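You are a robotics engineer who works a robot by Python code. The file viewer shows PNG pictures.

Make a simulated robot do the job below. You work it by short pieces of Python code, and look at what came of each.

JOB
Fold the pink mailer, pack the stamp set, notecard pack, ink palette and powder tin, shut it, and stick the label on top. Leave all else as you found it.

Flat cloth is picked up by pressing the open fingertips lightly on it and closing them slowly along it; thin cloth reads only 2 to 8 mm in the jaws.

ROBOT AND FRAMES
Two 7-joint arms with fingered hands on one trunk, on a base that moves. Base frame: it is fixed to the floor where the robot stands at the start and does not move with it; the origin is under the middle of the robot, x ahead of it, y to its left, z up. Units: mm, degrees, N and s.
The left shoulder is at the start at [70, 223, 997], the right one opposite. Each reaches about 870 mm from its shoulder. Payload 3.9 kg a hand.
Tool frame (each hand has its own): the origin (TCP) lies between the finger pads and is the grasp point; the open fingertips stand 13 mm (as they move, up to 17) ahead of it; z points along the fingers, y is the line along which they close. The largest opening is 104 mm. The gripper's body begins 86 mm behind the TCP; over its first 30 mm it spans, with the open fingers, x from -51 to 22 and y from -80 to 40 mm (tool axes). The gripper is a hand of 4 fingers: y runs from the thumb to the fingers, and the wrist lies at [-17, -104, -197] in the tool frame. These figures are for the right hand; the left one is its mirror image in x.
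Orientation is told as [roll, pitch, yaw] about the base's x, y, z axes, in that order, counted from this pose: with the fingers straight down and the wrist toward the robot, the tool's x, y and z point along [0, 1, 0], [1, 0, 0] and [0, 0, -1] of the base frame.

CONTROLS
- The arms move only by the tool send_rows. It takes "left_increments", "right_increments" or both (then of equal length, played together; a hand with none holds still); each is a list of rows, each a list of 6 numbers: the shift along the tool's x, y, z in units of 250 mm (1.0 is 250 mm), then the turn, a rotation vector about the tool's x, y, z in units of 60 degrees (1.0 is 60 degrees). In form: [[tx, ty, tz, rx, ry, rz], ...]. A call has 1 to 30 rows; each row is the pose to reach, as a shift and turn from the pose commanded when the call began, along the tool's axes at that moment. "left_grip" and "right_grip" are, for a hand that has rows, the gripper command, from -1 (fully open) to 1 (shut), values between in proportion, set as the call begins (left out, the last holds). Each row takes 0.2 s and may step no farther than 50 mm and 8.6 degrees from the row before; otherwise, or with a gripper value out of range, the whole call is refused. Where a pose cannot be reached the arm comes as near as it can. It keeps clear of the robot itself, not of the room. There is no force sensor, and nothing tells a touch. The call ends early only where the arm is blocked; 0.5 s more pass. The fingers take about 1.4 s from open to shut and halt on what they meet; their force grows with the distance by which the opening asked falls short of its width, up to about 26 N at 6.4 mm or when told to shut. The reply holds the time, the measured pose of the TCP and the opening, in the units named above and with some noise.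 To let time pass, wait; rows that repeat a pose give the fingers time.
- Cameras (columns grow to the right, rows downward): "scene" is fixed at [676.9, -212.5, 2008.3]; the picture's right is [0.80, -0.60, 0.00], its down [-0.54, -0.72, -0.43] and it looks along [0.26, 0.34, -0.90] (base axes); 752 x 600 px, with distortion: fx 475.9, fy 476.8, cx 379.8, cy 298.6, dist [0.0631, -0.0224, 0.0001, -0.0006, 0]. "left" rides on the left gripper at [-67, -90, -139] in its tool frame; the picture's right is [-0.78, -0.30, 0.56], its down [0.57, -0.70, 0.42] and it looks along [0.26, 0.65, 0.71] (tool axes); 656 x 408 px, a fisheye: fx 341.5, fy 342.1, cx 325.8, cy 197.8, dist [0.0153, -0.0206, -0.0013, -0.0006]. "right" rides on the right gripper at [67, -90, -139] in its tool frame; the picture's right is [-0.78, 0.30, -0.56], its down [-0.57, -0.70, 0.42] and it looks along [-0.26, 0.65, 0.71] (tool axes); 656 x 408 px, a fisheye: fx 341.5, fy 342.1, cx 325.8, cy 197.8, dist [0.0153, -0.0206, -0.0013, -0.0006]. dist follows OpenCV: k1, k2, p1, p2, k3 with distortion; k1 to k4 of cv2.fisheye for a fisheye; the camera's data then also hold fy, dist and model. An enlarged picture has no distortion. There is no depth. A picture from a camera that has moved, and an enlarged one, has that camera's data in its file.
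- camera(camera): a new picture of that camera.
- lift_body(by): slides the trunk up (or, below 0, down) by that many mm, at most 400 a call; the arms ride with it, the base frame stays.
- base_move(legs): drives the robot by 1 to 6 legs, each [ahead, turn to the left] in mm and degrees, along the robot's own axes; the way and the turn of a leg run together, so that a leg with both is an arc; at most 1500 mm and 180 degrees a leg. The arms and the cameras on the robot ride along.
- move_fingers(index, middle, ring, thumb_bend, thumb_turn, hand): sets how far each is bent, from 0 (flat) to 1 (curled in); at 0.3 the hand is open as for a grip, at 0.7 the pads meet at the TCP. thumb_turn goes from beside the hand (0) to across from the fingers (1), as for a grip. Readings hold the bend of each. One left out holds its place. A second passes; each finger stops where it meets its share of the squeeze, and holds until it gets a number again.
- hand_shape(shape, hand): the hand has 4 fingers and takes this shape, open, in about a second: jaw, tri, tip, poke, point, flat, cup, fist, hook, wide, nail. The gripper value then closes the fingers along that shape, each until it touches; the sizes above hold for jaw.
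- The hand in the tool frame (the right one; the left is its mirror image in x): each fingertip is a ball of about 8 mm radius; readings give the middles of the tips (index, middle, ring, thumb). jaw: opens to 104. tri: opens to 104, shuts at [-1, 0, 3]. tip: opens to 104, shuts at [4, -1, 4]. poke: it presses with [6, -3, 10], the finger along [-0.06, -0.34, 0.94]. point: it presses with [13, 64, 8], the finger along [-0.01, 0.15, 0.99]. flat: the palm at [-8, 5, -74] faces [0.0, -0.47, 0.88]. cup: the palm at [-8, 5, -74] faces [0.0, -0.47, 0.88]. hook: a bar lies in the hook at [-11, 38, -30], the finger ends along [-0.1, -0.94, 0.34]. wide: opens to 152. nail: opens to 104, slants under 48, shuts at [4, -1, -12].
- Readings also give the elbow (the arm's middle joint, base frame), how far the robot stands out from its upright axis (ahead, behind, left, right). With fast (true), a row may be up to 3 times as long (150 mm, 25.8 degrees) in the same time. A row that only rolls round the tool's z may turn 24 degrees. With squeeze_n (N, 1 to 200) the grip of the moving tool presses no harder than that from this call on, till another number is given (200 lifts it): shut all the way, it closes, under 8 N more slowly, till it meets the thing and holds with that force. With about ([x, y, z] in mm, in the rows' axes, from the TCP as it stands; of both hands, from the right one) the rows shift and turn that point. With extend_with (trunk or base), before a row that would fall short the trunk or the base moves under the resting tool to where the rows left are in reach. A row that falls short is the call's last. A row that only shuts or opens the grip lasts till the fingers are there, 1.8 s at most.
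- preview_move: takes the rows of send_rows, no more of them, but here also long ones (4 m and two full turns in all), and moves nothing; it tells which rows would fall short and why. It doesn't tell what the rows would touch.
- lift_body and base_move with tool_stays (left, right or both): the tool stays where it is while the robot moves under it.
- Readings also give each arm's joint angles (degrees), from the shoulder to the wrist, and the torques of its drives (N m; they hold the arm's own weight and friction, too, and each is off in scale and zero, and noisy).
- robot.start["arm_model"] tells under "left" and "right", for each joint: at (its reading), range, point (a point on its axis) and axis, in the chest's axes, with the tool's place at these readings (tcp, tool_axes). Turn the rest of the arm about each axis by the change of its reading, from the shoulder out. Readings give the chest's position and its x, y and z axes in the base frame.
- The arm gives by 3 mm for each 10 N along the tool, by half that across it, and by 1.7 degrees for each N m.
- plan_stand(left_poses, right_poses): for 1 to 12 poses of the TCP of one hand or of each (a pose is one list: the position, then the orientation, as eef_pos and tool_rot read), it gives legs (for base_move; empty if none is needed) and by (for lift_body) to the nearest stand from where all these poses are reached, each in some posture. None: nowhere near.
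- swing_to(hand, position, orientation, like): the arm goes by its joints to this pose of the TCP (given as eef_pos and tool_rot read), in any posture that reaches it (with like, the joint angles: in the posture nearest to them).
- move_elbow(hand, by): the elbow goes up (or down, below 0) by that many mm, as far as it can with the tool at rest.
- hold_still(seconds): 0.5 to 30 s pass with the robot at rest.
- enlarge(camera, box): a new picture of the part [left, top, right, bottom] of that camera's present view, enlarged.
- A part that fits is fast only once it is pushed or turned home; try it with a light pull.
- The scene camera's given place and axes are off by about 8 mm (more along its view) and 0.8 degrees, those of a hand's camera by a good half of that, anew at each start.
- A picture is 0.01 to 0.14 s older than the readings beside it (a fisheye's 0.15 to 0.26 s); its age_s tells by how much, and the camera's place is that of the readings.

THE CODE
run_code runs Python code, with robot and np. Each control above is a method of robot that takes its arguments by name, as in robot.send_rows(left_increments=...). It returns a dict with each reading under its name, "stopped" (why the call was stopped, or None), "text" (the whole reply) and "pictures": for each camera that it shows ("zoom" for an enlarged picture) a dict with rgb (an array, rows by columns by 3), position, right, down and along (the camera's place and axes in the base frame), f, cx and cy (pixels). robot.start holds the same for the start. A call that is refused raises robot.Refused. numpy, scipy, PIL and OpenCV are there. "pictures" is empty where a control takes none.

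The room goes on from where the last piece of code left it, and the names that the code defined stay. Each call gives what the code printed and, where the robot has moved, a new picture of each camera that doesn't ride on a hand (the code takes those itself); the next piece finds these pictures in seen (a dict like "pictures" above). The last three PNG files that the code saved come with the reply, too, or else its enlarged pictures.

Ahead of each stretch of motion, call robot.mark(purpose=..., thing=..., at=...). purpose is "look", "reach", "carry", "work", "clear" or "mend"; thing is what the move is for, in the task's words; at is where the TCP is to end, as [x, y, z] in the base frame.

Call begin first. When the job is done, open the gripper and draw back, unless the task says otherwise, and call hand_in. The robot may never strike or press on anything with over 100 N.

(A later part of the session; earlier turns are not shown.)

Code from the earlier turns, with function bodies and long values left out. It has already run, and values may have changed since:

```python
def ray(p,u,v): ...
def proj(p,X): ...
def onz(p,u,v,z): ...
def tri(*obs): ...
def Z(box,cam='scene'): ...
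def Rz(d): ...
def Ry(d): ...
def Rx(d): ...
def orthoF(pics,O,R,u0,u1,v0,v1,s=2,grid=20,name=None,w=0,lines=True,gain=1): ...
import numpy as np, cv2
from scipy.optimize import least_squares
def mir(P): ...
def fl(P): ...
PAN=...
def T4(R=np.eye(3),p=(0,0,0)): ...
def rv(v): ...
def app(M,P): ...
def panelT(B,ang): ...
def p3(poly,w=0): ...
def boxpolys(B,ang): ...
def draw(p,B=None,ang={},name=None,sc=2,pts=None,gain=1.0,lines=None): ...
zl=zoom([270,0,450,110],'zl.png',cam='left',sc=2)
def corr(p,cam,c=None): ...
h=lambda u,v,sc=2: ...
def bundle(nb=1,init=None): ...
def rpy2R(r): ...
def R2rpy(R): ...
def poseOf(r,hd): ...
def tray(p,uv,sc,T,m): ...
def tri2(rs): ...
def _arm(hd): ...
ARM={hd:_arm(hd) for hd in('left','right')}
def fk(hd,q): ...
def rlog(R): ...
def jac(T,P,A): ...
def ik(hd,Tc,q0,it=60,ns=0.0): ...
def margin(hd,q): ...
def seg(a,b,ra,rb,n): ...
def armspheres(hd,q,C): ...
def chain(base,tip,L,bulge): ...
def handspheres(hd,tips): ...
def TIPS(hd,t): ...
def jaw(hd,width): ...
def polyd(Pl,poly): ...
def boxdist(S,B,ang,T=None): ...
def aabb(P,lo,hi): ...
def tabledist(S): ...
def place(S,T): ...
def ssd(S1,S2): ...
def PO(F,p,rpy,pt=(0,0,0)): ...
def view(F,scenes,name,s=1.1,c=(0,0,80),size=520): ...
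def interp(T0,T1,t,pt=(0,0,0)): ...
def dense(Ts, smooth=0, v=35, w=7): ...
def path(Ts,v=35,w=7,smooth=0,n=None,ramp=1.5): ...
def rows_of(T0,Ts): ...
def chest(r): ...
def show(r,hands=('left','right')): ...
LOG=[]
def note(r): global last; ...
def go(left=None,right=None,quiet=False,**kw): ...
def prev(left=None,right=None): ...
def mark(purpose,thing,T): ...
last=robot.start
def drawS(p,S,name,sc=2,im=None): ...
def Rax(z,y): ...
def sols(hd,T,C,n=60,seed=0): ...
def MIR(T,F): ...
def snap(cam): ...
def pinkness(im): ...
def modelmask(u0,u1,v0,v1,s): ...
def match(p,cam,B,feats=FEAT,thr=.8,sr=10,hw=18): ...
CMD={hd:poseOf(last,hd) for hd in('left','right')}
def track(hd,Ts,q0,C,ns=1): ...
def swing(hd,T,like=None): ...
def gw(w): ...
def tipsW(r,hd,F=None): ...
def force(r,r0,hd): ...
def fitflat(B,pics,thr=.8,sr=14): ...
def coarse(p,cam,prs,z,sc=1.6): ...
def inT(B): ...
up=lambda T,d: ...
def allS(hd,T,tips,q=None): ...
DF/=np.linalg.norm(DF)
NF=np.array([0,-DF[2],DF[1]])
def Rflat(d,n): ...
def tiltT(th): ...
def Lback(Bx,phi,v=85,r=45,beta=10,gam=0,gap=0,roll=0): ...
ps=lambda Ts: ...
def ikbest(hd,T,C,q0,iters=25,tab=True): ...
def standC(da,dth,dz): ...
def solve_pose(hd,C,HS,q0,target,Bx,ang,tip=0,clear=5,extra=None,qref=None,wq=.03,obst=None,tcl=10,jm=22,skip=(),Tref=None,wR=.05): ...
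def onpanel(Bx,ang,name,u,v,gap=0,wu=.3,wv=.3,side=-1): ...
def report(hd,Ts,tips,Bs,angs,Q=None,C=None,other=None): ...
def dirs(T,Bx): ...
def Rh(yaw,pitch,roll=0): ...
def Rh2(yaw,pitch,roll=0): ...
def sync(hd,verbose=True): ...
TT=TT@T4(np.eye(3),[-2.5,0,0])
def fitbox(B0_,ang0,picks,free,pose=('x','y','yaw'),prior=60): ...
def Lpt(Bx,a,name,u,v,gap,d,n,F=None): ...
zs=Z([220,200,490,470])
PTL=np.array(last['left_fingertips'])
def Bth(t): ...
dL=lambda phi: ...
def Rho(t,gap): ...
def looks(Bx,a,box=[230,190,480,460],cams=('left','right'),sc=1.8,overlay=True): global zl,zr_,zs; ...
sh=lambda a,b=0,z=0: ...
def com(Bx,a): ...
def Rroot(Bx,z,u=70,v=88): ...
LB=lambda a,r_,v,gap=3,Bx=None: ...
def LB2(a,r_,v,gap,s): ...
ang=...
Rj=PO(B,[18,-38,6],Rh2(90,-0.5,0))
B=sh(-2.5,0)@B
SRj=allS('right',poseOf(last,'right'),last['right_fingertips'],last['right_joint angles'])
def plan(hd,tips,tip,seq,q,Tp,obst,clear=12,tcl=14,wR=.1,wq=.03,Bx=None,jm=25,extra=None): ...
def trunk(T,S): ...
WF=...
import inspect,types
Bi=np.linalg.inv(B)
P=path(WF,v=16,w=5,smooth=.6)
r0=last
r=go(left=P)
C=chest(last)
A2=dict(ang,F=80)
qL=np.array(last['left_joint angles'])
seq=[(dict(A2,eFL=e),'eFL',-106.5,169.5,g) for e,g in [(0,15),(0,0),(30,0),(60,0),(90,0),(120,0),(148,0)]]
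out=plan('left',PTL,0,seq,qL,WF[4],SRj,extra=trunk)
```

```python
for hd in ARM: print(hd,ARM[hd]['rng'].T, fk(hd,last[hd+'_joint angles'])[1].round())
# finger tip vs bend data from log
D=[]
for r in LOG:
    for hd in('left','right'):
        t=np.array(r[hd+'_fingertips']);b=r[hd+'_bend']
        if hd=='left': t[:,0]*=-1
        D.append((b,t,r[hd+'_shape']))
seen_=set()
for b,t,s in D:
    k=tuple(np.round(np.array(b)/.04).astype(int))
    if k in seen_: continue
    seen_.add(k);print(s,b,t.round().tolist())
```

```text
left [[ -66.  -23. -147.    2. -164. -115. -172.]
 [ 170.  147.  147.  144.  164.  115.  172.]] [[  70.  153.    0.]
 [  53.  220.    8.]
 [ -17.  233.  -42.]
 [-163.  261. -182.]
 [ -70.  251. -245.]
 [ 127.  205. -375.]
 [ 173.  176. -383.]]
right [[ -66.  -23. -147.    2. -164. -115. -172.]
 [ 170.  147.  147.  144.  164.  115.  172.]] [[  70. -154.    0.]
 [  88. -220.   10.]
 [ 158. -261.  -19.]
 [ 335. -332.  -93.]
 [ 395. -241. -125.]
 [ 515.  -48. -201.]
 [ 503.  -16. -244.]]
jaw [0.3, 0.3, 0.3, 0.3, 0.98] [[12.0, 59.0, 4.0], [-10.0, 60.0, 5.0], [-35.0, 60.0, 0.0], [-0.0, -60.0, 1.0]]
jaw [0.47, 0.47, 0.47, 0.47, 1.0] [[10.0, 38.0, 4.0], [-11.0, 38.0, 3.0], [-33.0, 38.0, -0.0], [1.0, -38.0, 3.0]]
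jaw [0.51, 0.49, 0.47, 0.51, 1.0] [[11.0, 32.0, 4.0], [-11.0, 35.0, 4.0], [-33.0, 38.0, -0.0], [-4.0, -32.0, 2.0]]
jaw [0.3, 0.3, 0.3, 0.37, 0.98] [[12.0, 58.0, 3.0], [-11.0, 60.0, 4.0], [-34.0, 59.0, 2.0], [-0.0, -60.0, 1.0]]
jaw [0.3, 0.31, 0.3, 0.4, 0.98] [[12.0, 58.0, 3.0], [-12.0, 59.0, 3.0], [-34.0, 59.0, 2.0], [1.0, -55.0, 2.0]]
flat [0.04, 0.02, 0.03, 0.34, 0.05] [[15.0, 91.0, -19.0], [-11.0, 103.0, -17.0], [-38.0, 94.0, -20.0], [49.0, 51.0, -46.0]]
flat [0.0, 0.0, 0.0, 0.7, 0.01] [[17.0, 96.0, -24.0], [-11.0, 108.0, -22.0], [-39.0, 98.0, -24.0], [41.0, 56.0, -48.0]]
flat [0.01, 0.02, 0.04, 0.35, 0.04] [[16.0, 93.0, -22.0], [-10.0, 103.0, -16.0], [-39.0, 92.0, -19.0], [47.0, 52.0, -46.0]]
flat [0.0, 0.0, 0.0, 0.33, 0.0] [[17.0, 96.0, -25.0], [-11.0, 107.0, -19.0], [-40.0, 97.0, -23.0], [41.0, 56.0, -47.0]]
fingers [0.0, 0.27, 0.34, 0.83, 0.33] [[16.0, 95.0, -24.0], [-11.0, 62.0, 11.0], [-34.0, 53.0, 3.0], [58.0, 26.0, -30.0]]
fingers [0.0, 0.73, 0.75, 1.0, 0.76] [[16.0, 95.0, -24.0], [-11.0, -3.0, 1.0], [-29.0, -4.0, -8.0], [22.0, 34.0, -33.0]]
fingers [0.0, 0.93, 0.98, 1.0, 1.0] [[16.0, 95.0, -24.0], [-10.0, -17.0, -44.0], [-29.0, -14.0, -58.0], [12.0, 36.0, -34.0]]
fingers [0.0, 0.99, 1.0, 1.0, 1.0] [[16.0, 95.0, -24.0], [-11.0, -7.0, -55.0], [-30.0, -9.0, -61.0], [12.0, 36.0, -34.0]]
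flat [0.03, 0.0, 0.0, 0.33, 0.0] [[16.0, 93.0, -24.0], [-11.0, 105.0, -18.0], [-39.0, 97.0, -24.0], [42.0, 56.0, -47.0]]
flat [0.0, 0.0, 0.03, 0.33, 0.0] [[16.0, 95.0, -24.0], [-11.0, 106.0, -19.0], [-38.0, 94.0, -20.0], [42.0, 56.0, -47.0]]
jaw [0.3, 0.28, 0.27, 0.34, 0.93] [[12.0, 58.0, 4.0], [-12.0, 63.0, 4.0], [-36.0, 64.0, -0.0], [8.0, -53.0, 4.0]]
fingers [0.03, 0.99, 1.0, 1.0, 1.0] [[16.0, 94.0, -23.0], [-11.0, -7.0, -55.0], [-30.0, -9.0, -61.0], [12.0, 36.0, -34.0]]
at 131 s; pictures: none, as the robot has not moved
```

```python
FB=np.array([0,.15,.3,.47,.7])
FT=np.array([[[16,95,-24],[-11,107,-20],[-39,97,-24]],[[14,80,-6],[-11,87,-2],[-37,82,-8]],[[12,59,3.5],[-11,60,4.2],[-35,60,0]],[[10,38,4],[-11,38,3.5],[-33,38,0]],[[7,8,4],[-11,8,4],[-30,8,0]]],float)
def ftips(hd,b,tb=.7):
    b=np.broadcast_to(b,3);t=np.array([[np.interp(b[i],FB,FT[:,i,k]) for k in range(3)] for i in range(3)])
    th=[0,np.interp(tb,[.3,.7],[-60,-9]),np.interp(tb,[.3,.7],[1,3])]
    return TIPS(hd,np.vstack([t,th]))
def Rside(tau,yaw=0,sg=1):
    t=np.radians(tau);z=np.array([0,-sg*np.sin(t),-np.cos(t)]);y=np.array([0,-sg*np.cos(t),np.sin(t)])
    return Rz(sg*yaw)@np.array([np.cross(y,z),y,z]).T
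def sideang(a,s,psi,S='L'): return dict(a,**{'s'+S:s,'r'+S:psi/2,'i'+S:psi/2})
def Wside(Bx,a,s,psi,r_,u,tau,yaw,b,gap=0,hd='left'):
    sg=1 if hd=='left' else -1;S='L' if sg>0 else 'R'
    aa=sideang(a,s,psi,S);p=app(panelT(np.eye(4),aa)['i'+S],[u,sg*(199.7+r_),-9.6-gap])
    t=ftips(hd,b);return PO(Bx,p,Rside(tau,yaw,sg),t[1]),aa,t
A3=dict(ang,F=80,eFL=87,B=66)
SW=[Wside(B,A3,*x) for x in [(0,0,58,-50,55,15,.2,6),(30,20,50,-50,48,10,.2),(60,35,47,-40,42,5,.2),(90,47,47,-15,38,0,.2),(90,90,50,0,35,0,.2),(90,113,55,0,20,0,.2),(90,180,40,0,5,0,.66)]]
for T,a,t in SW:
    print(app(Bi@T,t)[[1,3]].round().tolist(),end=' ');report('left',[T],t,B,a,other=SRj)
def standT(a,b,hdg,z): return TT@T4(Rz(hdg),[a,b,z])
print(inT(C))
res=[]
qR=np.array(last['right_joint angles'])
for (a_,b_,hdg,z) in [(-394,-45,-14.4,407),(-394,-45,-14.4,500),(-450,-30,-14.4,407),(-490,-20,-14.4,407),(-490,-34,0,407),(-450,-30,-25,407),(-450,-30,-14.4,330),(-490,-20,-14.4,330),(-420,-38,-25,470)]:
    Cx=standT(a_,b_,hdg,z)
    q,sR=ikbest('right',Rj,Cx,qR)
    ql=qL.copy();o=[]
    for T,a,t in SW:
        ql,s_=ikbest('left',T,Cx,ql,iters=10);o.append(round(s_))
    print((a_,b_,hdg,z),'R',round(sR),q.round(),'L',o,ql.round())
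```

```text
[[-50.0, 258.0, -16.0], [-73.0, 301.0, -89.0]] 0 iL:-8#16 rL:51#0 sL:56#0 | table 15#2  other 226
[[-50.0, 227.0, 73.0], [-71.0, 281.0, 6.0]] 0 iL:0#1 rL:42#0 sL:48#0 | table 59#3  other 196
[[-40.0, 163.0, 116.0], [-56.0, 224.0, 56.0]] 0 iL:0#1 rL:38#0 sL:45#0 | table 66#3  other 143
[[-15.0, 89.0, 117.0], [-26.0, 156.0, 61.0]] 0 iL:-0#1 eFL:26#3 sL:27#3 | table 55#3  other 75
[[0.0, 66.0, 86.0], [-11.0, 135.0, 34.0]] 0 iL:-0#0 eFL:5#3 sL:6#3 | table 27#3  other 35
[[0.0, 61.0, 63.0], [-11.0, 142.0, 30.0]] 0 iL:-1#0 rL:8#7 eFL:11#3 | table 24#3  other 20
[[-0.0, 105.0, 33.0], [-11.0, 127.0, 32.0]] 0 eFL:-3#3 sL:-2#3 iL:-0#2 | table 25#3  other 37
(array([-394.5,  -46.1,  407.7]), array([  0.1,  -0.1, -14.4]))
(-394, -45, -14.4, 407) R 45 [ 61.  38. -77.  96.  98. -52. -53.] L [26, 25, 19, 19, 22, 14, 8] [  79.   92. -129.  136.   41.   -2.   15.]
(-394, -45, -14.4, 500) R 45 [ 55.  29. -80.  82.  98. -48. -64.] L [20, 31, 31, 33, 37, 27, 27] [  44.   81. -102.  117.    4.    2.   43.]
(-450, -30, -14.4, 407) R 45 [ 63.  31. -74.  80. 105. -58. -63.] L [30, 32, 26, 26, 29, 22, 16] [  5.  70. -30. 128.  78. -46. -30.]
(-490, -20, -14.4, 407) R 45 [ 65.  24. -71.  65. 108. -63. -71.] L [31, 37, 30, 32, 36, 29, 26] [  91.   76. -121.  118.  134.  -11.  -57.]
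(-490, -34, 0, 407) R 45 [ 58.  48. -70.  86. 107. -54. -63.] L [33, 40, 37, 40, 45, 39, 37] [ 18.  29. -26. 107.  65. -77. -43.]
(-450, -30, -25, 407) R 36 [ 74.  13. -82.  63. 116. -59. -73.] L [27, 26, 22, 23, 27, 20, 12] [-23.  59.  -3. 132.  75. -54. -35.]
(-450, -30, -14.4, 330) R 45 [ 68.  36. -70.  89. 107. -62. -57.] L [32, 25, 17, 18, 21, 15, 9] [  6.  77. -21. 135.  87. -49. -25.]
(-490, -20, -14.4, 330) R 45 [ 70.  31. -69.  75. 110. -66. -64.] L [34, 29, 21, 23, 27, 21, 18] [ 103.   85. -123.  126.  128.  -18.  -46.]
(-420, -38, -25, 470) R 35 [ 68.  12. -86.  63. 113. -53. -75.] L [21, 25, 26, 27, 32, 24, 21] [ 22.  94. -81. 123.   7.   4.  42.]
at 131 s; pictures: none, as the robot has not moved
```

```python
Cn=C@T4(Rz(7.2))@T4(Rz(7.2),[-97,0,0]);print(inT(Cn))
Tn=Cn@np.linalg.inv(C)@CMD['left'];print(app(Bi@Tn,PTL[0]))
mark('reach','front-left ear of the pink mailer',Tn)
r=note(robot.base_move(legs=[[-97,14.4]],tool_stays='right'))
print(r['stopped']);C=chest(r);print(inT(C))
CMD['left']=sync('left');CMD['right']=sync('right');show(r)
print(tipsW(r,'left',B)[0],tipsW(r,'right',B))
ang['F']=80
looks(B,ang)
```

```text
(array([-490.7,  -34. ,  407.5]), array([ 0. , -0.1,  0. ]))
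[-134.8  171.7   32.1]
None
(array([-489.7,  -34.2,  406.2]), array([-0. , -0.1,  0.1]))
left cmd vs old [-100.7   83.2    0.3] [-14.    1.5  -4.3] vs meas [-0.4 -0.2 -0.4] [ 0.1  0.4 -0. ] res 1.410276096448456
right cmd vs old [0.5 2.4 4.3] [-0.5 -0.2 -0.3] vs meas [ 0.6 -0.7 -0.6] [ 0.1 -0.2 -0.1] res 3.145806398342998
t 135.2 stopped None chest [302.8, 45.2, 1206.2]
left table [-197.1   23.4    4. ] [-74.1  -5.1  18.7] err(table) [0.4 0.2 0.4] rot [-0.1 -0.4  0. ] w 45.2
   q [-53.4, 16.4, -17.0, 126.4, 110.7, -25.0, -37.4] tau [-3.39, 1.56, 0.44, 8.73, 0.63, -0.52, 0.02] 
   tips [[-17.2, 96.6, -24.7], [10.9, -6.9, -55.0], [29.9, -9.3, -60.7], [-12.1, 35.7, -34.5]] [0.0, 0.99, 1.0, 1.0, 1.0]
right table [  64.3 -111.7   12.6] [ 0.  -1.1 97.6] err(table) [-0.6  0.7  0.6] rot [-0.1  0.2  0.1] w 96.7
   q [56.7, 48.0, -69.1, 86.9, 107.1, -54.8, -62.5] tau [13.84, 8.8, 5.22, -0.48, -1.39, -0.61, 0.0] 
   tips [[11.3, 59.4, 3.0], [-11.2, 63.0, 2.3], [-35.4, 60.1, 0.5], [0.5, -60.9, 1.2]] [0.3, 0.28, 0.3, 0.36, 0.97]
[-132.4  169.6   34.1] [[  9.3  24.2   9. ]
 [ 31.8  27.8   9.8]
 [ 56.   25.   11.6]
 [ 20.6 -96.1   8.5]]
at 143 s; pictures: scene, a.png, b.png, c.png
```

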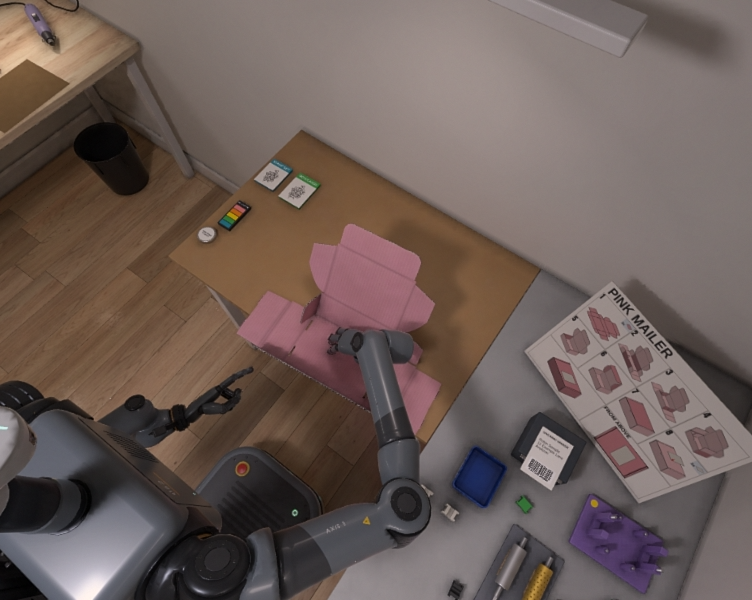

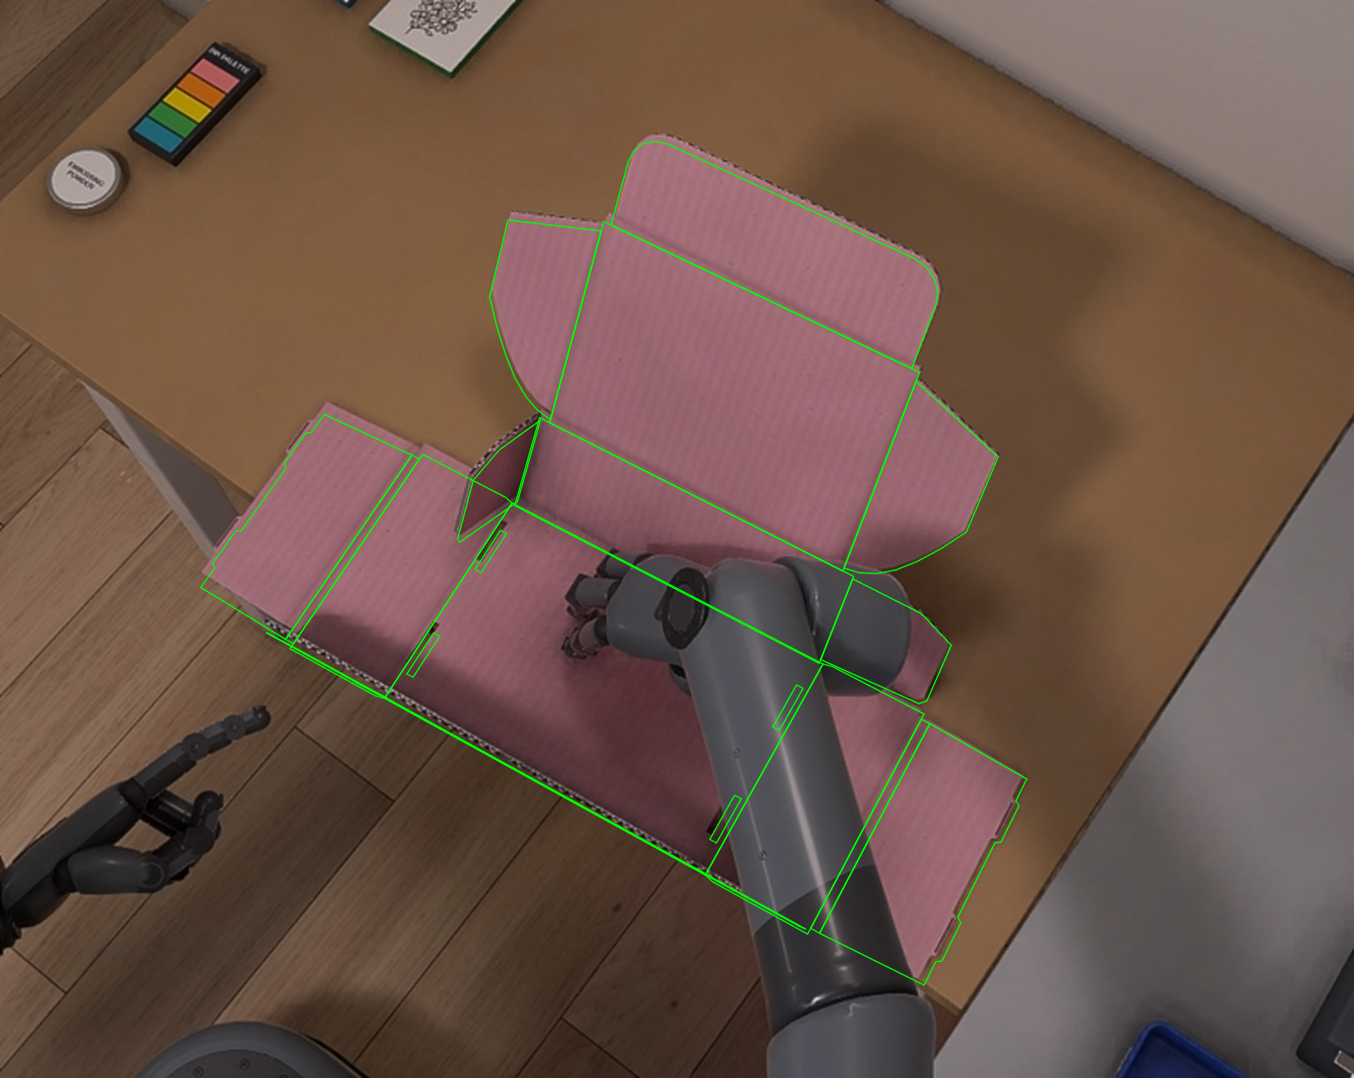

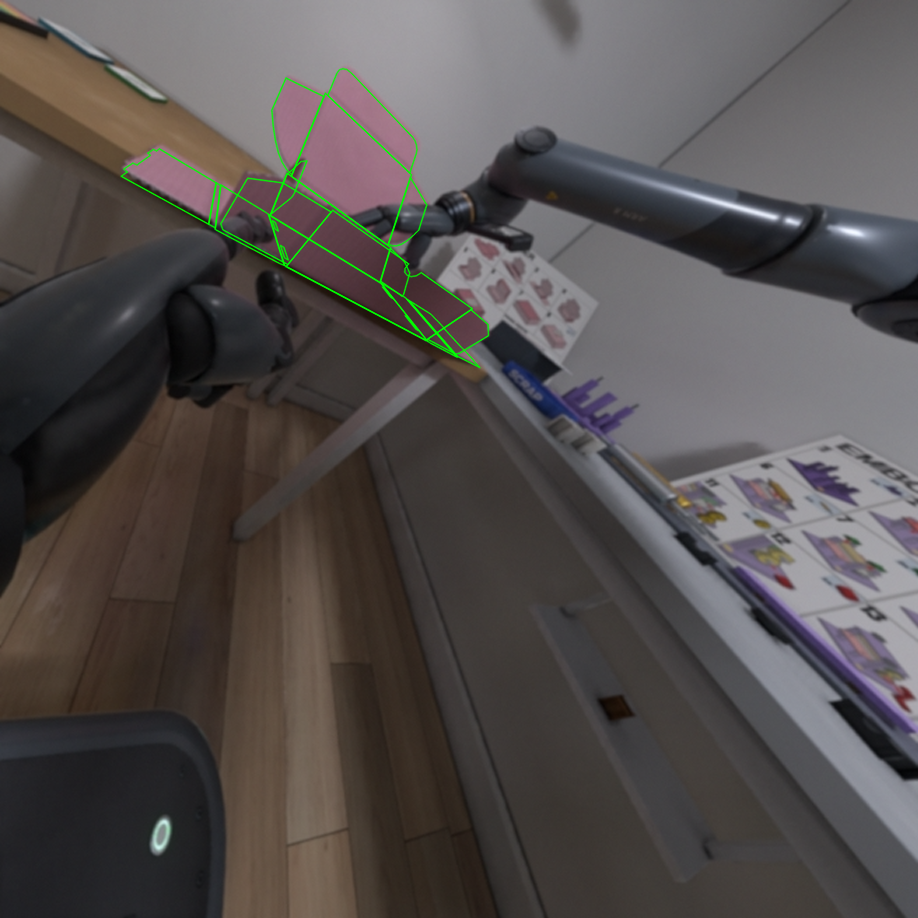

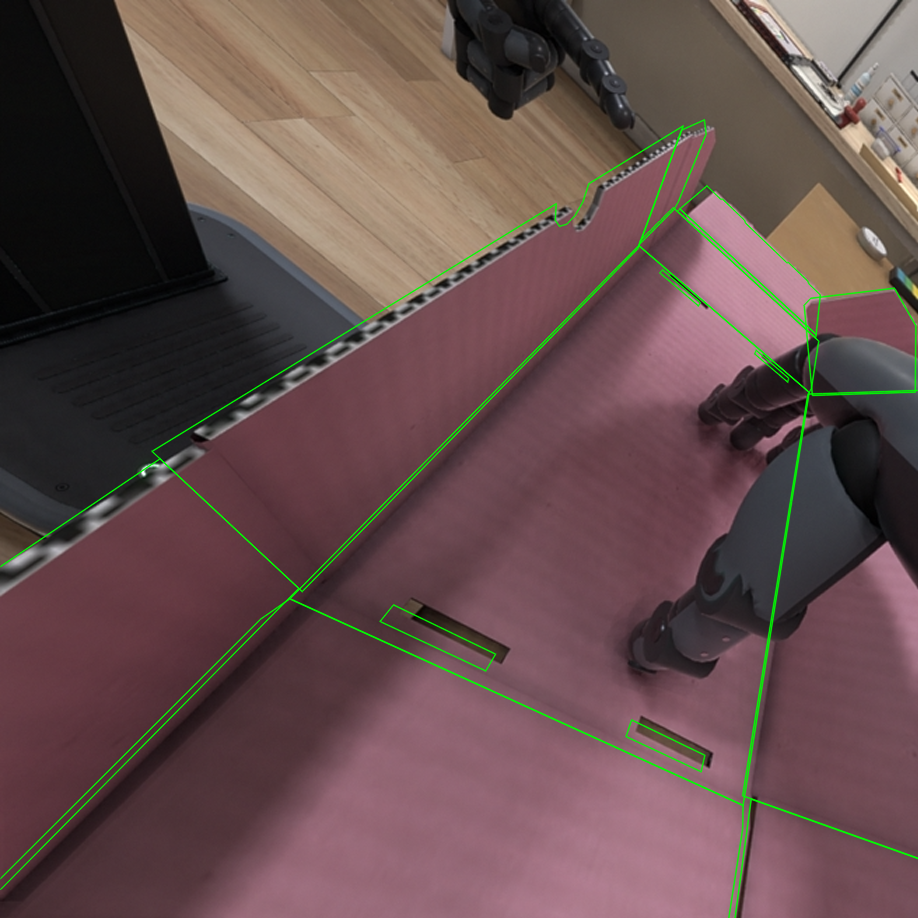

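```python
def edgefit(B0_,ang0,pics,free,pose=('x','y','yaw'),sr=6,iters=4,occ=None,show_=None,prior=40,verbose=True):
    # silhouette edge fit: model edge points that lie on the pink/non-pink outline
    Qs=[(corr(p,c),pinkness(p['rgb']).astype(np.float32)) for p,c in pics]
    pts=[]
    for n in PAN:
        poly=np.array(PAN[n][3],float)
        for a,b in zip(poly,np.roll(poly,-1,0)):
            L=np.linalg.norm(b-a);k=int(L/6)
            for i in range(k): pts.append((n,a+(b-a)*(i+.5)/k,(b-a)/L))
    def mk(x):
        d=dict(zip(pose,x[:len(pose)]))
        Bx=B0_@T4(Rz(d.get('yaw',0))@Ry(d.get('pitch',0))@Rx(d.get('roll',0)),[d.get('x',0),d.get('y',0),d.get('z',0)])
        a=dict(ang0);a.update(zip(free,x[len(pose):]));return Bx,a
    names=np.array([p[0] for p in pts]);P=np.array([[*p[1],-.8] for p in pts]);Dd=np.array([[*p[2],0] for p in pts])
    def world(x,P):
        Bx,a=mk(x);T=panelT(Bx,a);X=np.zeros_like(P)
        for n in PAN: X[names==n]=app(T[n],P[names==n])
        return X
    x=np.array([0.]*len(pose)+[ang0.get(n,0) for n in free],float);x0=x.copy()
    from scipy.ndimage import map_coordinates
    for it in range(iters):
        obs=[];X=world(x,P);X2=world(x,P+Dd);Bx,a=mk(x);s_=max(2.5,sr*(.65**it))
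        for q,pk in Qs:
            H,W=pk.shape;m=np.zeros((H,W),np.float32)
            for n,Pp in boxpolys(Bx,a).items():
                if ((Pp-q['position'])@q['along']).min()>5: cv2.fillPoly(m,[np.round(proj(q,Pp)*8).astype(np.int32)],1,shift=3)
            m=cv2.morphologyEx(m,cv2.MORPH_CLOSE,np.ones((5,5)))
            uv=proj(q,X);t=proj(q,X2)-uv;t/=np.linalg.norm(t,axis=1)[:,None]+1e-9;nn=np.stack([-t[:,1],t[:,0]],1)
            mm=np.linalg.norm(X-q['position'],axis=1)/q['f'];dep=(X-q['position'])@q['along']
            smp=lambda im,off: map_coordinates(im,[(uv[:,1,None]+nn[:,1,None]*off),(uv[:,0,None]+nn[:,0,None]*off)],order=1,cval=np.nan)
            e=smp(m,np.array([-1,1])[None]*np.maximum(3,2.5/mm)[:,None]);sg=e[:,1]-e[:,0];ok=(np.abs(sg)>.9)&(dep>20)
            off=np.linspace(-1,1,41)[None]*((s_+2)/mm)[:,None];pr=smp(pk,off)*np.sign(sg)[:,None]
            lo=pr[:,:4].mean(1);hi=pr[:,-4:].mean(1);ok&=np.nan_to_num(hi-lo)>.7
            fr=(hi[:,None]-pr)/(hi-lo+1e-9)[:,None];pos=(np.clip(fr,0,1).mean(1)*2-1)*off[:,-1]
            if occ is not None:
                for S in occ:
                    d=X-q['position'];L=np.linalg.norm(d,axis=1);d/=L[:,None];c=S[:,:3]-q['position'];tt=d@c.T
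                    ok&=~(((np.linalg.norm(c,axis=1)**2-tt**2)<(S[:,3]+10)**2)&(tt>0)&(tt<L[:,None])&(np.linalg.norm(c,axis=1)>S[:,3]+25)).any(1)
            obs.append((q,np.where(ok)[0],(uv+nn*pos[:,None]),nn,mm))
        def res(x):
            X=world(x,P);return np.concatenate([(x-x0)/prior*3]+[((proj(q,X[i])-o[i])*nn[i]).sum(1)*mm[i] for q,i,o,nn,mm in obs if len(i)])
        s=least_squares(res,x,loss='cauchy',f_scale=1.5);x=s.x
    sd=np.sqrt(np.diag(np.linalg.inv(s.jac.T@s.jac)))*3
    if verbose: print([len(o[1]) for o in obs],'med',np.median(np.abs(s.fun)).round(2),{k:(round(float(v),1),round(float(e),1)) for k,v,e in zip(list(pose)+list(free),x,sd)})
    return mk(x)
def occs(r=None):
    r=r or last
    return [allS(hd,poseOf(r,hd),np.array(r[hd+'_fingertips']),np.array(r[hd+'_joint angles'])) for hd in('left','right')]
B2,a2=edgefit(B,ang,[(zs,'scene')],['B','lid','sL','F','eBL'],sr=8,occ=occs())
B3,a3=edgefit(B2,a2,[(zs,'scene'),(zl,'left'),(zr_,'right')],['B','lid','sL','F','eBL','eFL','eFR'],sr=5,occ=occs())
print(inT(B3))
draw(corr(zs,'scene'),B3,a3,name='a.png',sc=1.8);draw(corr(zr_,'right'),B3,a3,name='c.png',sc=1.4)
```

```text
[193] med 0.52 {'x': (4.3, 0.8), 'y': (5.0, 0.6), 'yaw': (-1.2, 0.2), 'B': (52.5, 1.9), 'lid': (2.3, 2.4), 'sL': (-1.3, 0.8), 'F': (84.0, 2.0), 'eBL': (119.3, 20.8)}
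[171, 155, 66] med 0.58 {'x': (2.5, 0.6), 'y': (-3.4, 0.5), 'yaw': (0.4, 0.1), 'B': (57.2, 1.1), 'lid': (-2.4, 1.5), 'sL': (0.9, 0.3), 'F': (79.0, 0.7), 'eBL': (115.6, 3.0), 'eFL': (2.0, 1.0), 'eFR': (-3.2, 1.1)}
(array([ 45.6, -77. ,   1.7]), array([0. , 0. , 6.6]))
at 143 s; pictures: a.png, c.png
```

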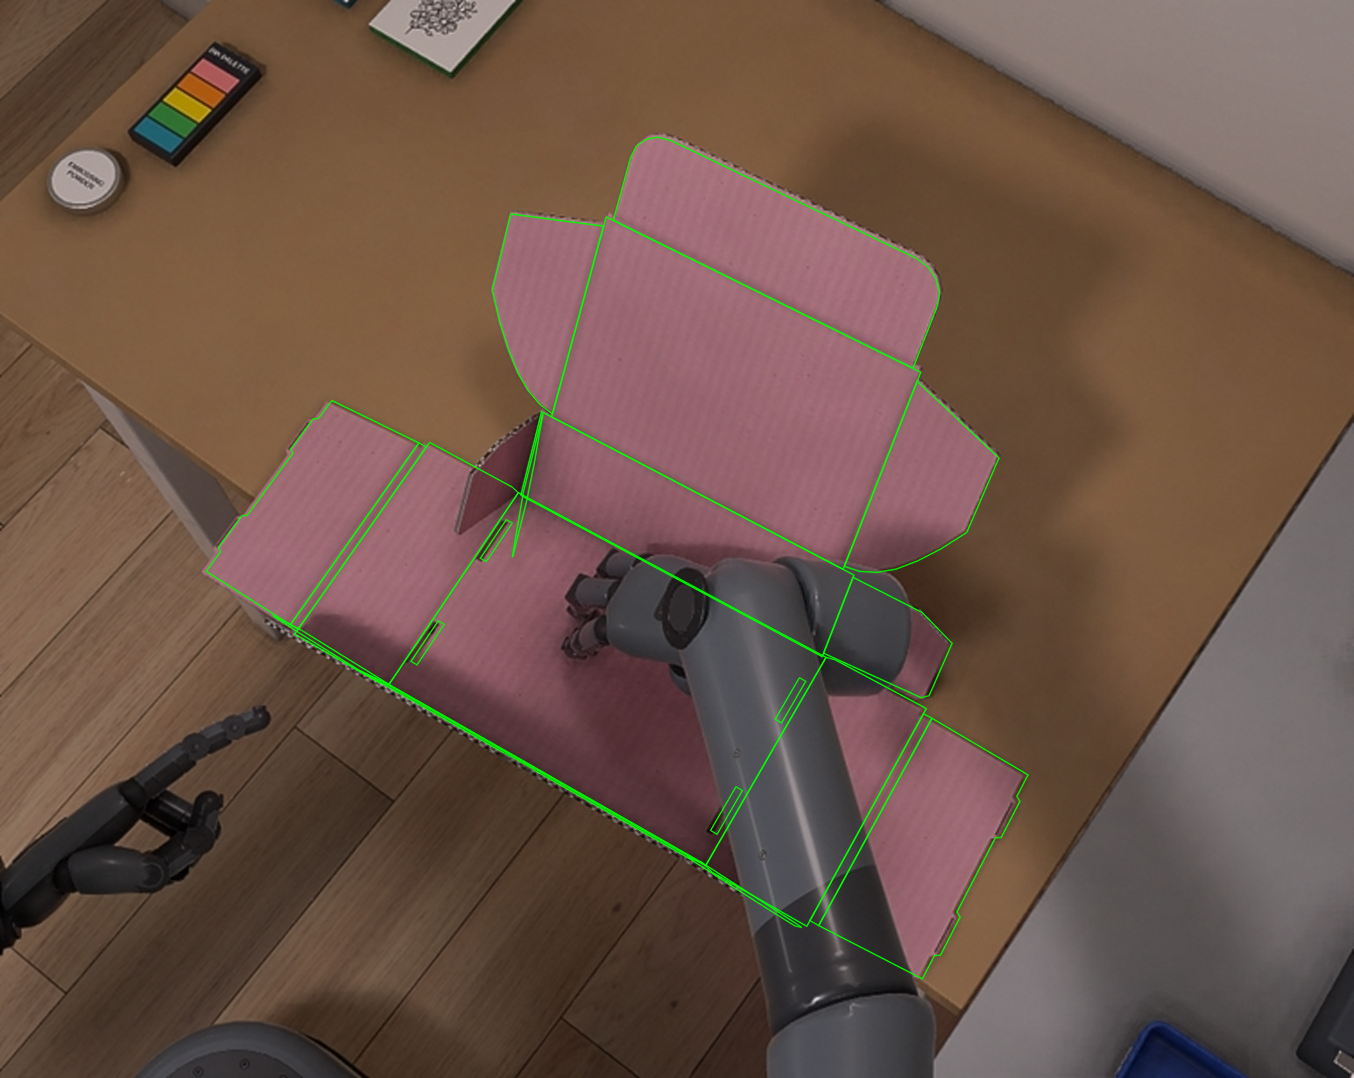

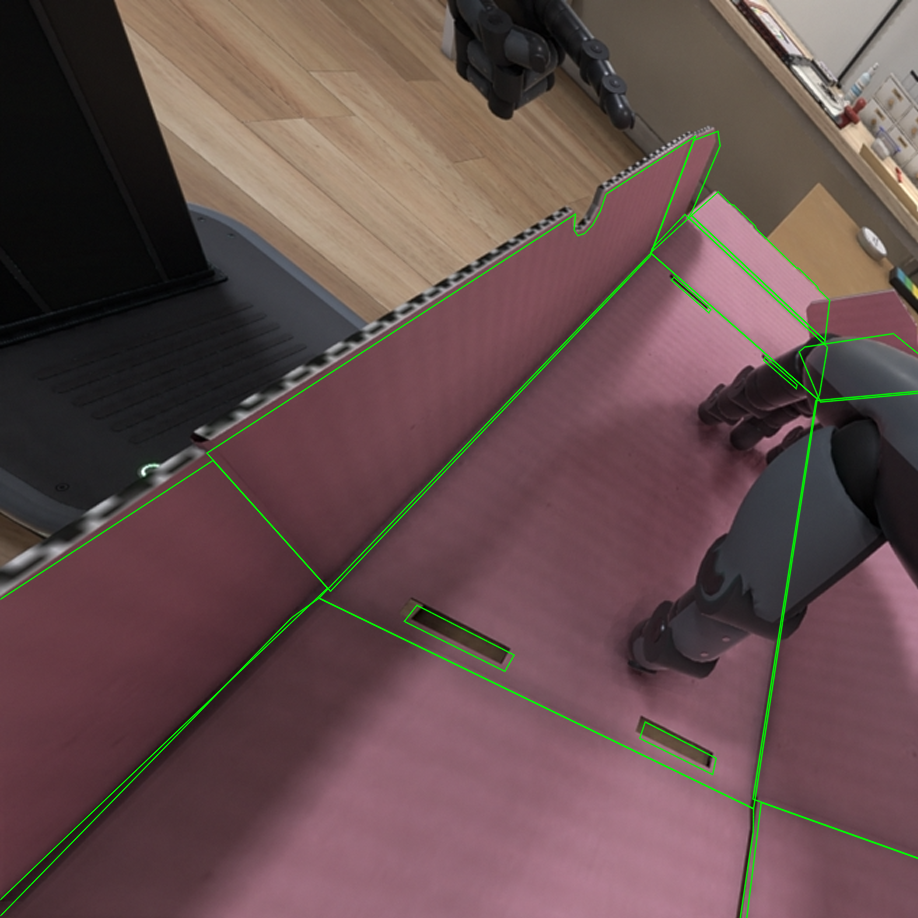

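```python
B=TT@T4(Rz(6.5),[44.8,-76,1.7]);Bi=np.linalg.inv(B)
ang.update(B=54,lid=1,F=80,eBL=85,eBR=-4,eFL=0,eFR=-2)
print((Bi@CMD['right'])[:3,3])
Rj=up(CMD['right'],6-(Bi@CMD['right'])[2,3])
qR=np.array(last['right_joint angles']);qL=np.array(last['left_joint angles'])
SRj=allS('right',poseOf(last,'right'),np.array(last['right_fingertips']),qR)
seq=[(dict(ang,F=f,eFL=e),'eFL',-78.5-r_,117.5+s_,g) for f,e,r_,s_,g in [(82,0,36,52,0),(88,30,33,52,0),(88,60,30,52,0),(84,90,28,52,0),(76,120,26,52,0),(70,146,24,52,0)]]
def pitchpref(T,S):
    d=T[:3,:3]@DF
    return np.array([min(0,-d[2]-.45)*8])
WG,qg=plan('left',PTL,0,seq,qL,CMD['left'],SRj,extra=lambda T,S:np.concatenate([trunk(T,S),pitchpref(T,S)]),clear=14)
print(np.array([B[:3,:3].T@CMD['left'][:3,:3]@v for v in (DF,NF)]).round(2))
```

```text
[ 15.8 -38.4  10.3]
{'B': 54, 'lid': 1, 'eBL': 85, 'eBR': -4, 'F': 82, 'eFL': 0, 'eFR': -2} [-37.  36. -20. 121. 139. -16. -42.] {'err': 0.1, 'box': ('eFL', 36.1), 'tab': 66.8, 'jm': 23, 'ob': 161} [ 91. -41.  -9. -42. -89. -17.] [-92. 170.  34.]
{'B': 54, 'lid': 1, 'eBL': 85, 'eBR': -4, 'F': 88, 'eFL': 30, 'eFR': -2} [-27.  46. -24. 121. 139. -13. -28.] {'err': 0.1, 'box': ('sL', 31.3), 'tab': 41.1, 'jm': 23, 'ob': 142} [ 85. -50. -15. -52. -85. -11.] [-61. 167.  33.]
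{'B': 54, 'lid': 1, 'eBL': 85, 'eBR': -4, 'F': 88, 'eFL': 60, 'eFR': -2} [-15.  56. -31. 120. 139. -11. -15.] {'err': 0.0, 'box': ('sL', 19.7), 'tab': 26.1, 'jm': 24, 'ob': 117} [ 78. -58. -22. -61. -79.  -6.] [-39. 151.  31.]
{'B': 54, 'lid': 1, 'eBL': 85, 'eBR': -4, 'F': 84, 'eFL': 90, 'eFR': -2} [ -9.  55. -36. 121. 139.  -6.  -6.] {'err': 0.1, 'box': ('F', 12.7), 'tab': 26.1, 'jm': 23, 'ob': 91} [ 78. -58. -25. -58. -81.   8.] [-30. 126.  32.]
{'B': 54, 'lid': 1, 'eBL': 85, 'eBR': -4, 'F': 76, 'eFL': 120, 'eFR': -2} [-16.  42. -31. 116. 130. -13. -25.] {'err': 4.2, 'box': ('F', 4.3), 'tab': 29.8, 'jm': 28, 'ob': 78} [ 81. -59.  -9. -59. -79. -17.] [-41. 102.  35.]
{'B': 54, 'lid': 1, 'eBL': 85, 'eBR': -4, 'F': 70, 'eFL': 146, 'eFR': -2} [ -6.  49. -33. 111. 134. -32. -11.] {'err': 5.0, 'box': ('eFL', 1.5), 'tab': 32.8, 'jm': 30, 'ob': 72} [ 56. -82. -14. -83. -56.   1.] [-56.  84.  34.]
[[ 0.9 -0.3 -0.1]
 [-0.4 -0.9 -0.3]]
at 143 s; pictures: none, as the robot has not moved
```

```python
def Wear(Bx,a,name,r_,s_,R,tip,gap=0):
    su=-1 if name[1]=='F' else 1;sv=1 if name[2]=='L' else -1
    p=app(panelT(np.eye(4),a)[name],[su*(78.5+r_),sv*(117.5+s_),-9.6-gap]);return PO(Bx,p,R,tip)
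EG=[(82,0,38,52,12,45,8),(88,30,35,52,8,38,0),(88,60,33,52,5,32,0),(84,90,31,52,2,26,0),(76,120,29,52,0,22,0),(70,146,28,52,0,18,0)]
AG=[dict(ang,F=f,eFL=e) for f,e,*_ in EG]
WG=[Wear(B,a,'eFL',r_,s_,Rside(t,y),PTL[0],g) for a,(f,e,r_,s_,t,y,g) in zip(AG,EG)]
PG0=path([CMD['left'],WG[0]],v=30,w=7.5)
T0=CMD['left']
PG0=[interp(T0,WG[0],t,PTL[0]) for t in np.linspace(0,1,9)]
Q,E=track('left',PG0+WG,qL,C);print(E.round(1))
report('left',PG0+WG,PTL,B,[ang]*9+AG,Q,C,SRj)
P=path(PG0+WG[1:],v=22,w=7.5,smooth=.5);print(len(P));prev(left=P);
```

```text
[0. 0. 0. 0. 0. 0. 0. 0. 0. 0. 0. 0. 0. 0. 0.]
0 eFL:49#0 sL:62#0 F:65#0 | table 112#0 jm 13 [-53.  17. -17. 127. 110. -24. -37.] other 189
1 eFL:43#0 sL:58#0 F:61#0 | table 107#0 jm 16 [-50.  24. -18. 128. 104. -21. -35.] other 185
2 eFL:38#0 sL:53#0 F:58#0 | table 103#0 jm 14 [-47.  32. -20. 130.  94. -16. -29.] other 182
3 eFL:33#0 sL:49#0 F:55#0 | table 98#0 jm 12 [-44.  37. -22. 132.  76. -14. -17.] other 179
4 eFL:28#0 sL:45#0 F:52#0 | table 93#0 jm 11 [-44.  36. -21. 133.  63. -19. -13.] other 176
5 eFL:22#0 sL:41#0 F:50#0 | table 88#0 jm 10 [-43.  36. -19. 134.  53. -25. -12.] other 174
6 eFL:17#0 sL:38#0 rL:47#0 | table 84#0 jm 9 [-41.  37. -18. 135.  46. -30. -12.] other 171
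7 eFL:12#0 sL:35#0 rL:43#0 | table 79#0 jm 8 [-38.  38. -18. 136.  39. -35. -13.] other 168
8 eFL:7#0 sL:32#0 rL:40#0 | table 75#0 jm 7 [-35.  40. -19. 137.  32. -40. -14.] other 166
9 eFL:8#0 sL:32#0 rL:40#0 | table 75#0 jm 7 [-35.  40. -19. 137.  32. -40. -14.] other 166
10 eFL:0#0 iL:20#14 sL:27#0 | table 43#0 jm 12 [-21.  47. -18. 132.  45. -47. -16.] other 142
11 eFL:0#0 iL:21#14 sL:26#0 | table 29#0 jm 17 [-10.  49. -21. 127.  52. -52. -18.] other 117
12 eFL:0#0 iL:27#14 rL:27#14 | table 29#0 jm 21 [ -0.  49. -26. 123.  56. -58. -20.] other 91
13 eFL:0#0 base:31#0 sL:33#14 | table 33#0 jm 21 [  5.  48. -29. 123.  55. -62. -19.] other 74
14 eFL:-0#0 F:24#3 base:30#0 | table 35#0 jm 21 [  7.  47. -32. 123.  55. -63. -21.] other 67
20
every row is in reach
at 146 s; pictures: scene
```

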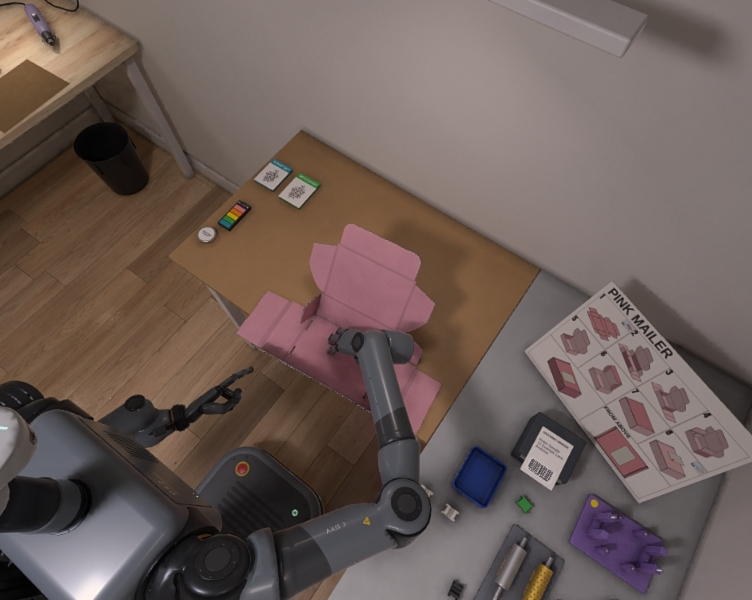

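```python
EG=[(82,0,38,52,14,36,8),(88,30,35,52,9,33,0),(88,60,33,52,5,30,0),(84,90,31,52,2,26,0),(77,120,29,52,0,22,0),(72,143,28,52,0,19,0)]
AG=[dict(ang,F=f,eFL=e) for f,e,*_ in EG]
WG=[Wear(B,a,'eFL',r_,s_,Rside(t,y),PTL[0],g) for a,(f,e,r_,s_,t,y,g) in zip(AG,EG)]
PG0=[interp(T0,WG[0],t,PTL[0]) for t in np.linspace(0,1,9)]
P=path(PG0+WG[1:],v=22,w=7.5,smooth=.5)
mark('work','front-left ear of the pink mailer',WG[-1])
r0=last
r=go(left=P,right=path([CMD['right'],Rj],n=3))
print(tipsW(r,'left',B)[0],force(r,r0,'right'))
looks(B,AG[-1])
```

```text
t 151.1 stopped None chest [302.5, 44.8, 1206.2]
left table [-40.8  94.3  16.2] [  0.   -0.3 -64.2] err(table) [0.4 2.5 0.9] rot [-0.3  0.  -0.3] w 45.9
   q [5.9, 46.4, -31.2, 123.4, 54.6, -62.6, -20.1] tau [8.45, 3.75, 6.15, 6.93, -0.32, 0.72, -0.01] 
   tips [[-17.2, 96.6, -26.6], [10.9, -6.9, -55.0], [29.9, -9.3, -60.7], [-12.1, 35.7, -34.5]] [0.0, 0.99, 1.0, 1.0, 1.0]
right table [  66.8 -110.4   13.1] [-0.4 -1.5 97.6] err(table) [1.9 1.9 5.4] rot [-0.5 -0.2  0.2] w 94.3
   q [56.5, 47.9, -68.7, 86.7, 107.0, -54.8, -62.6] tau [15.92, 5.85, 6.71, 0.6, -0.89, 0.13, -0.13] 
   tips [[11.3, 59.4, 3.0], [-10.6, 59.5, 4.6], [-35.4, 60.1, 0.5], [0.1, -56.6, 2.3]] [0.3, 0.3, 0.3, 0.38, 0.98]
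[-50.   82.2  41.6] [-1.3 -4.3 -1. ]
at 155 s; pictures: scene, a.png, b.png, c.png
```

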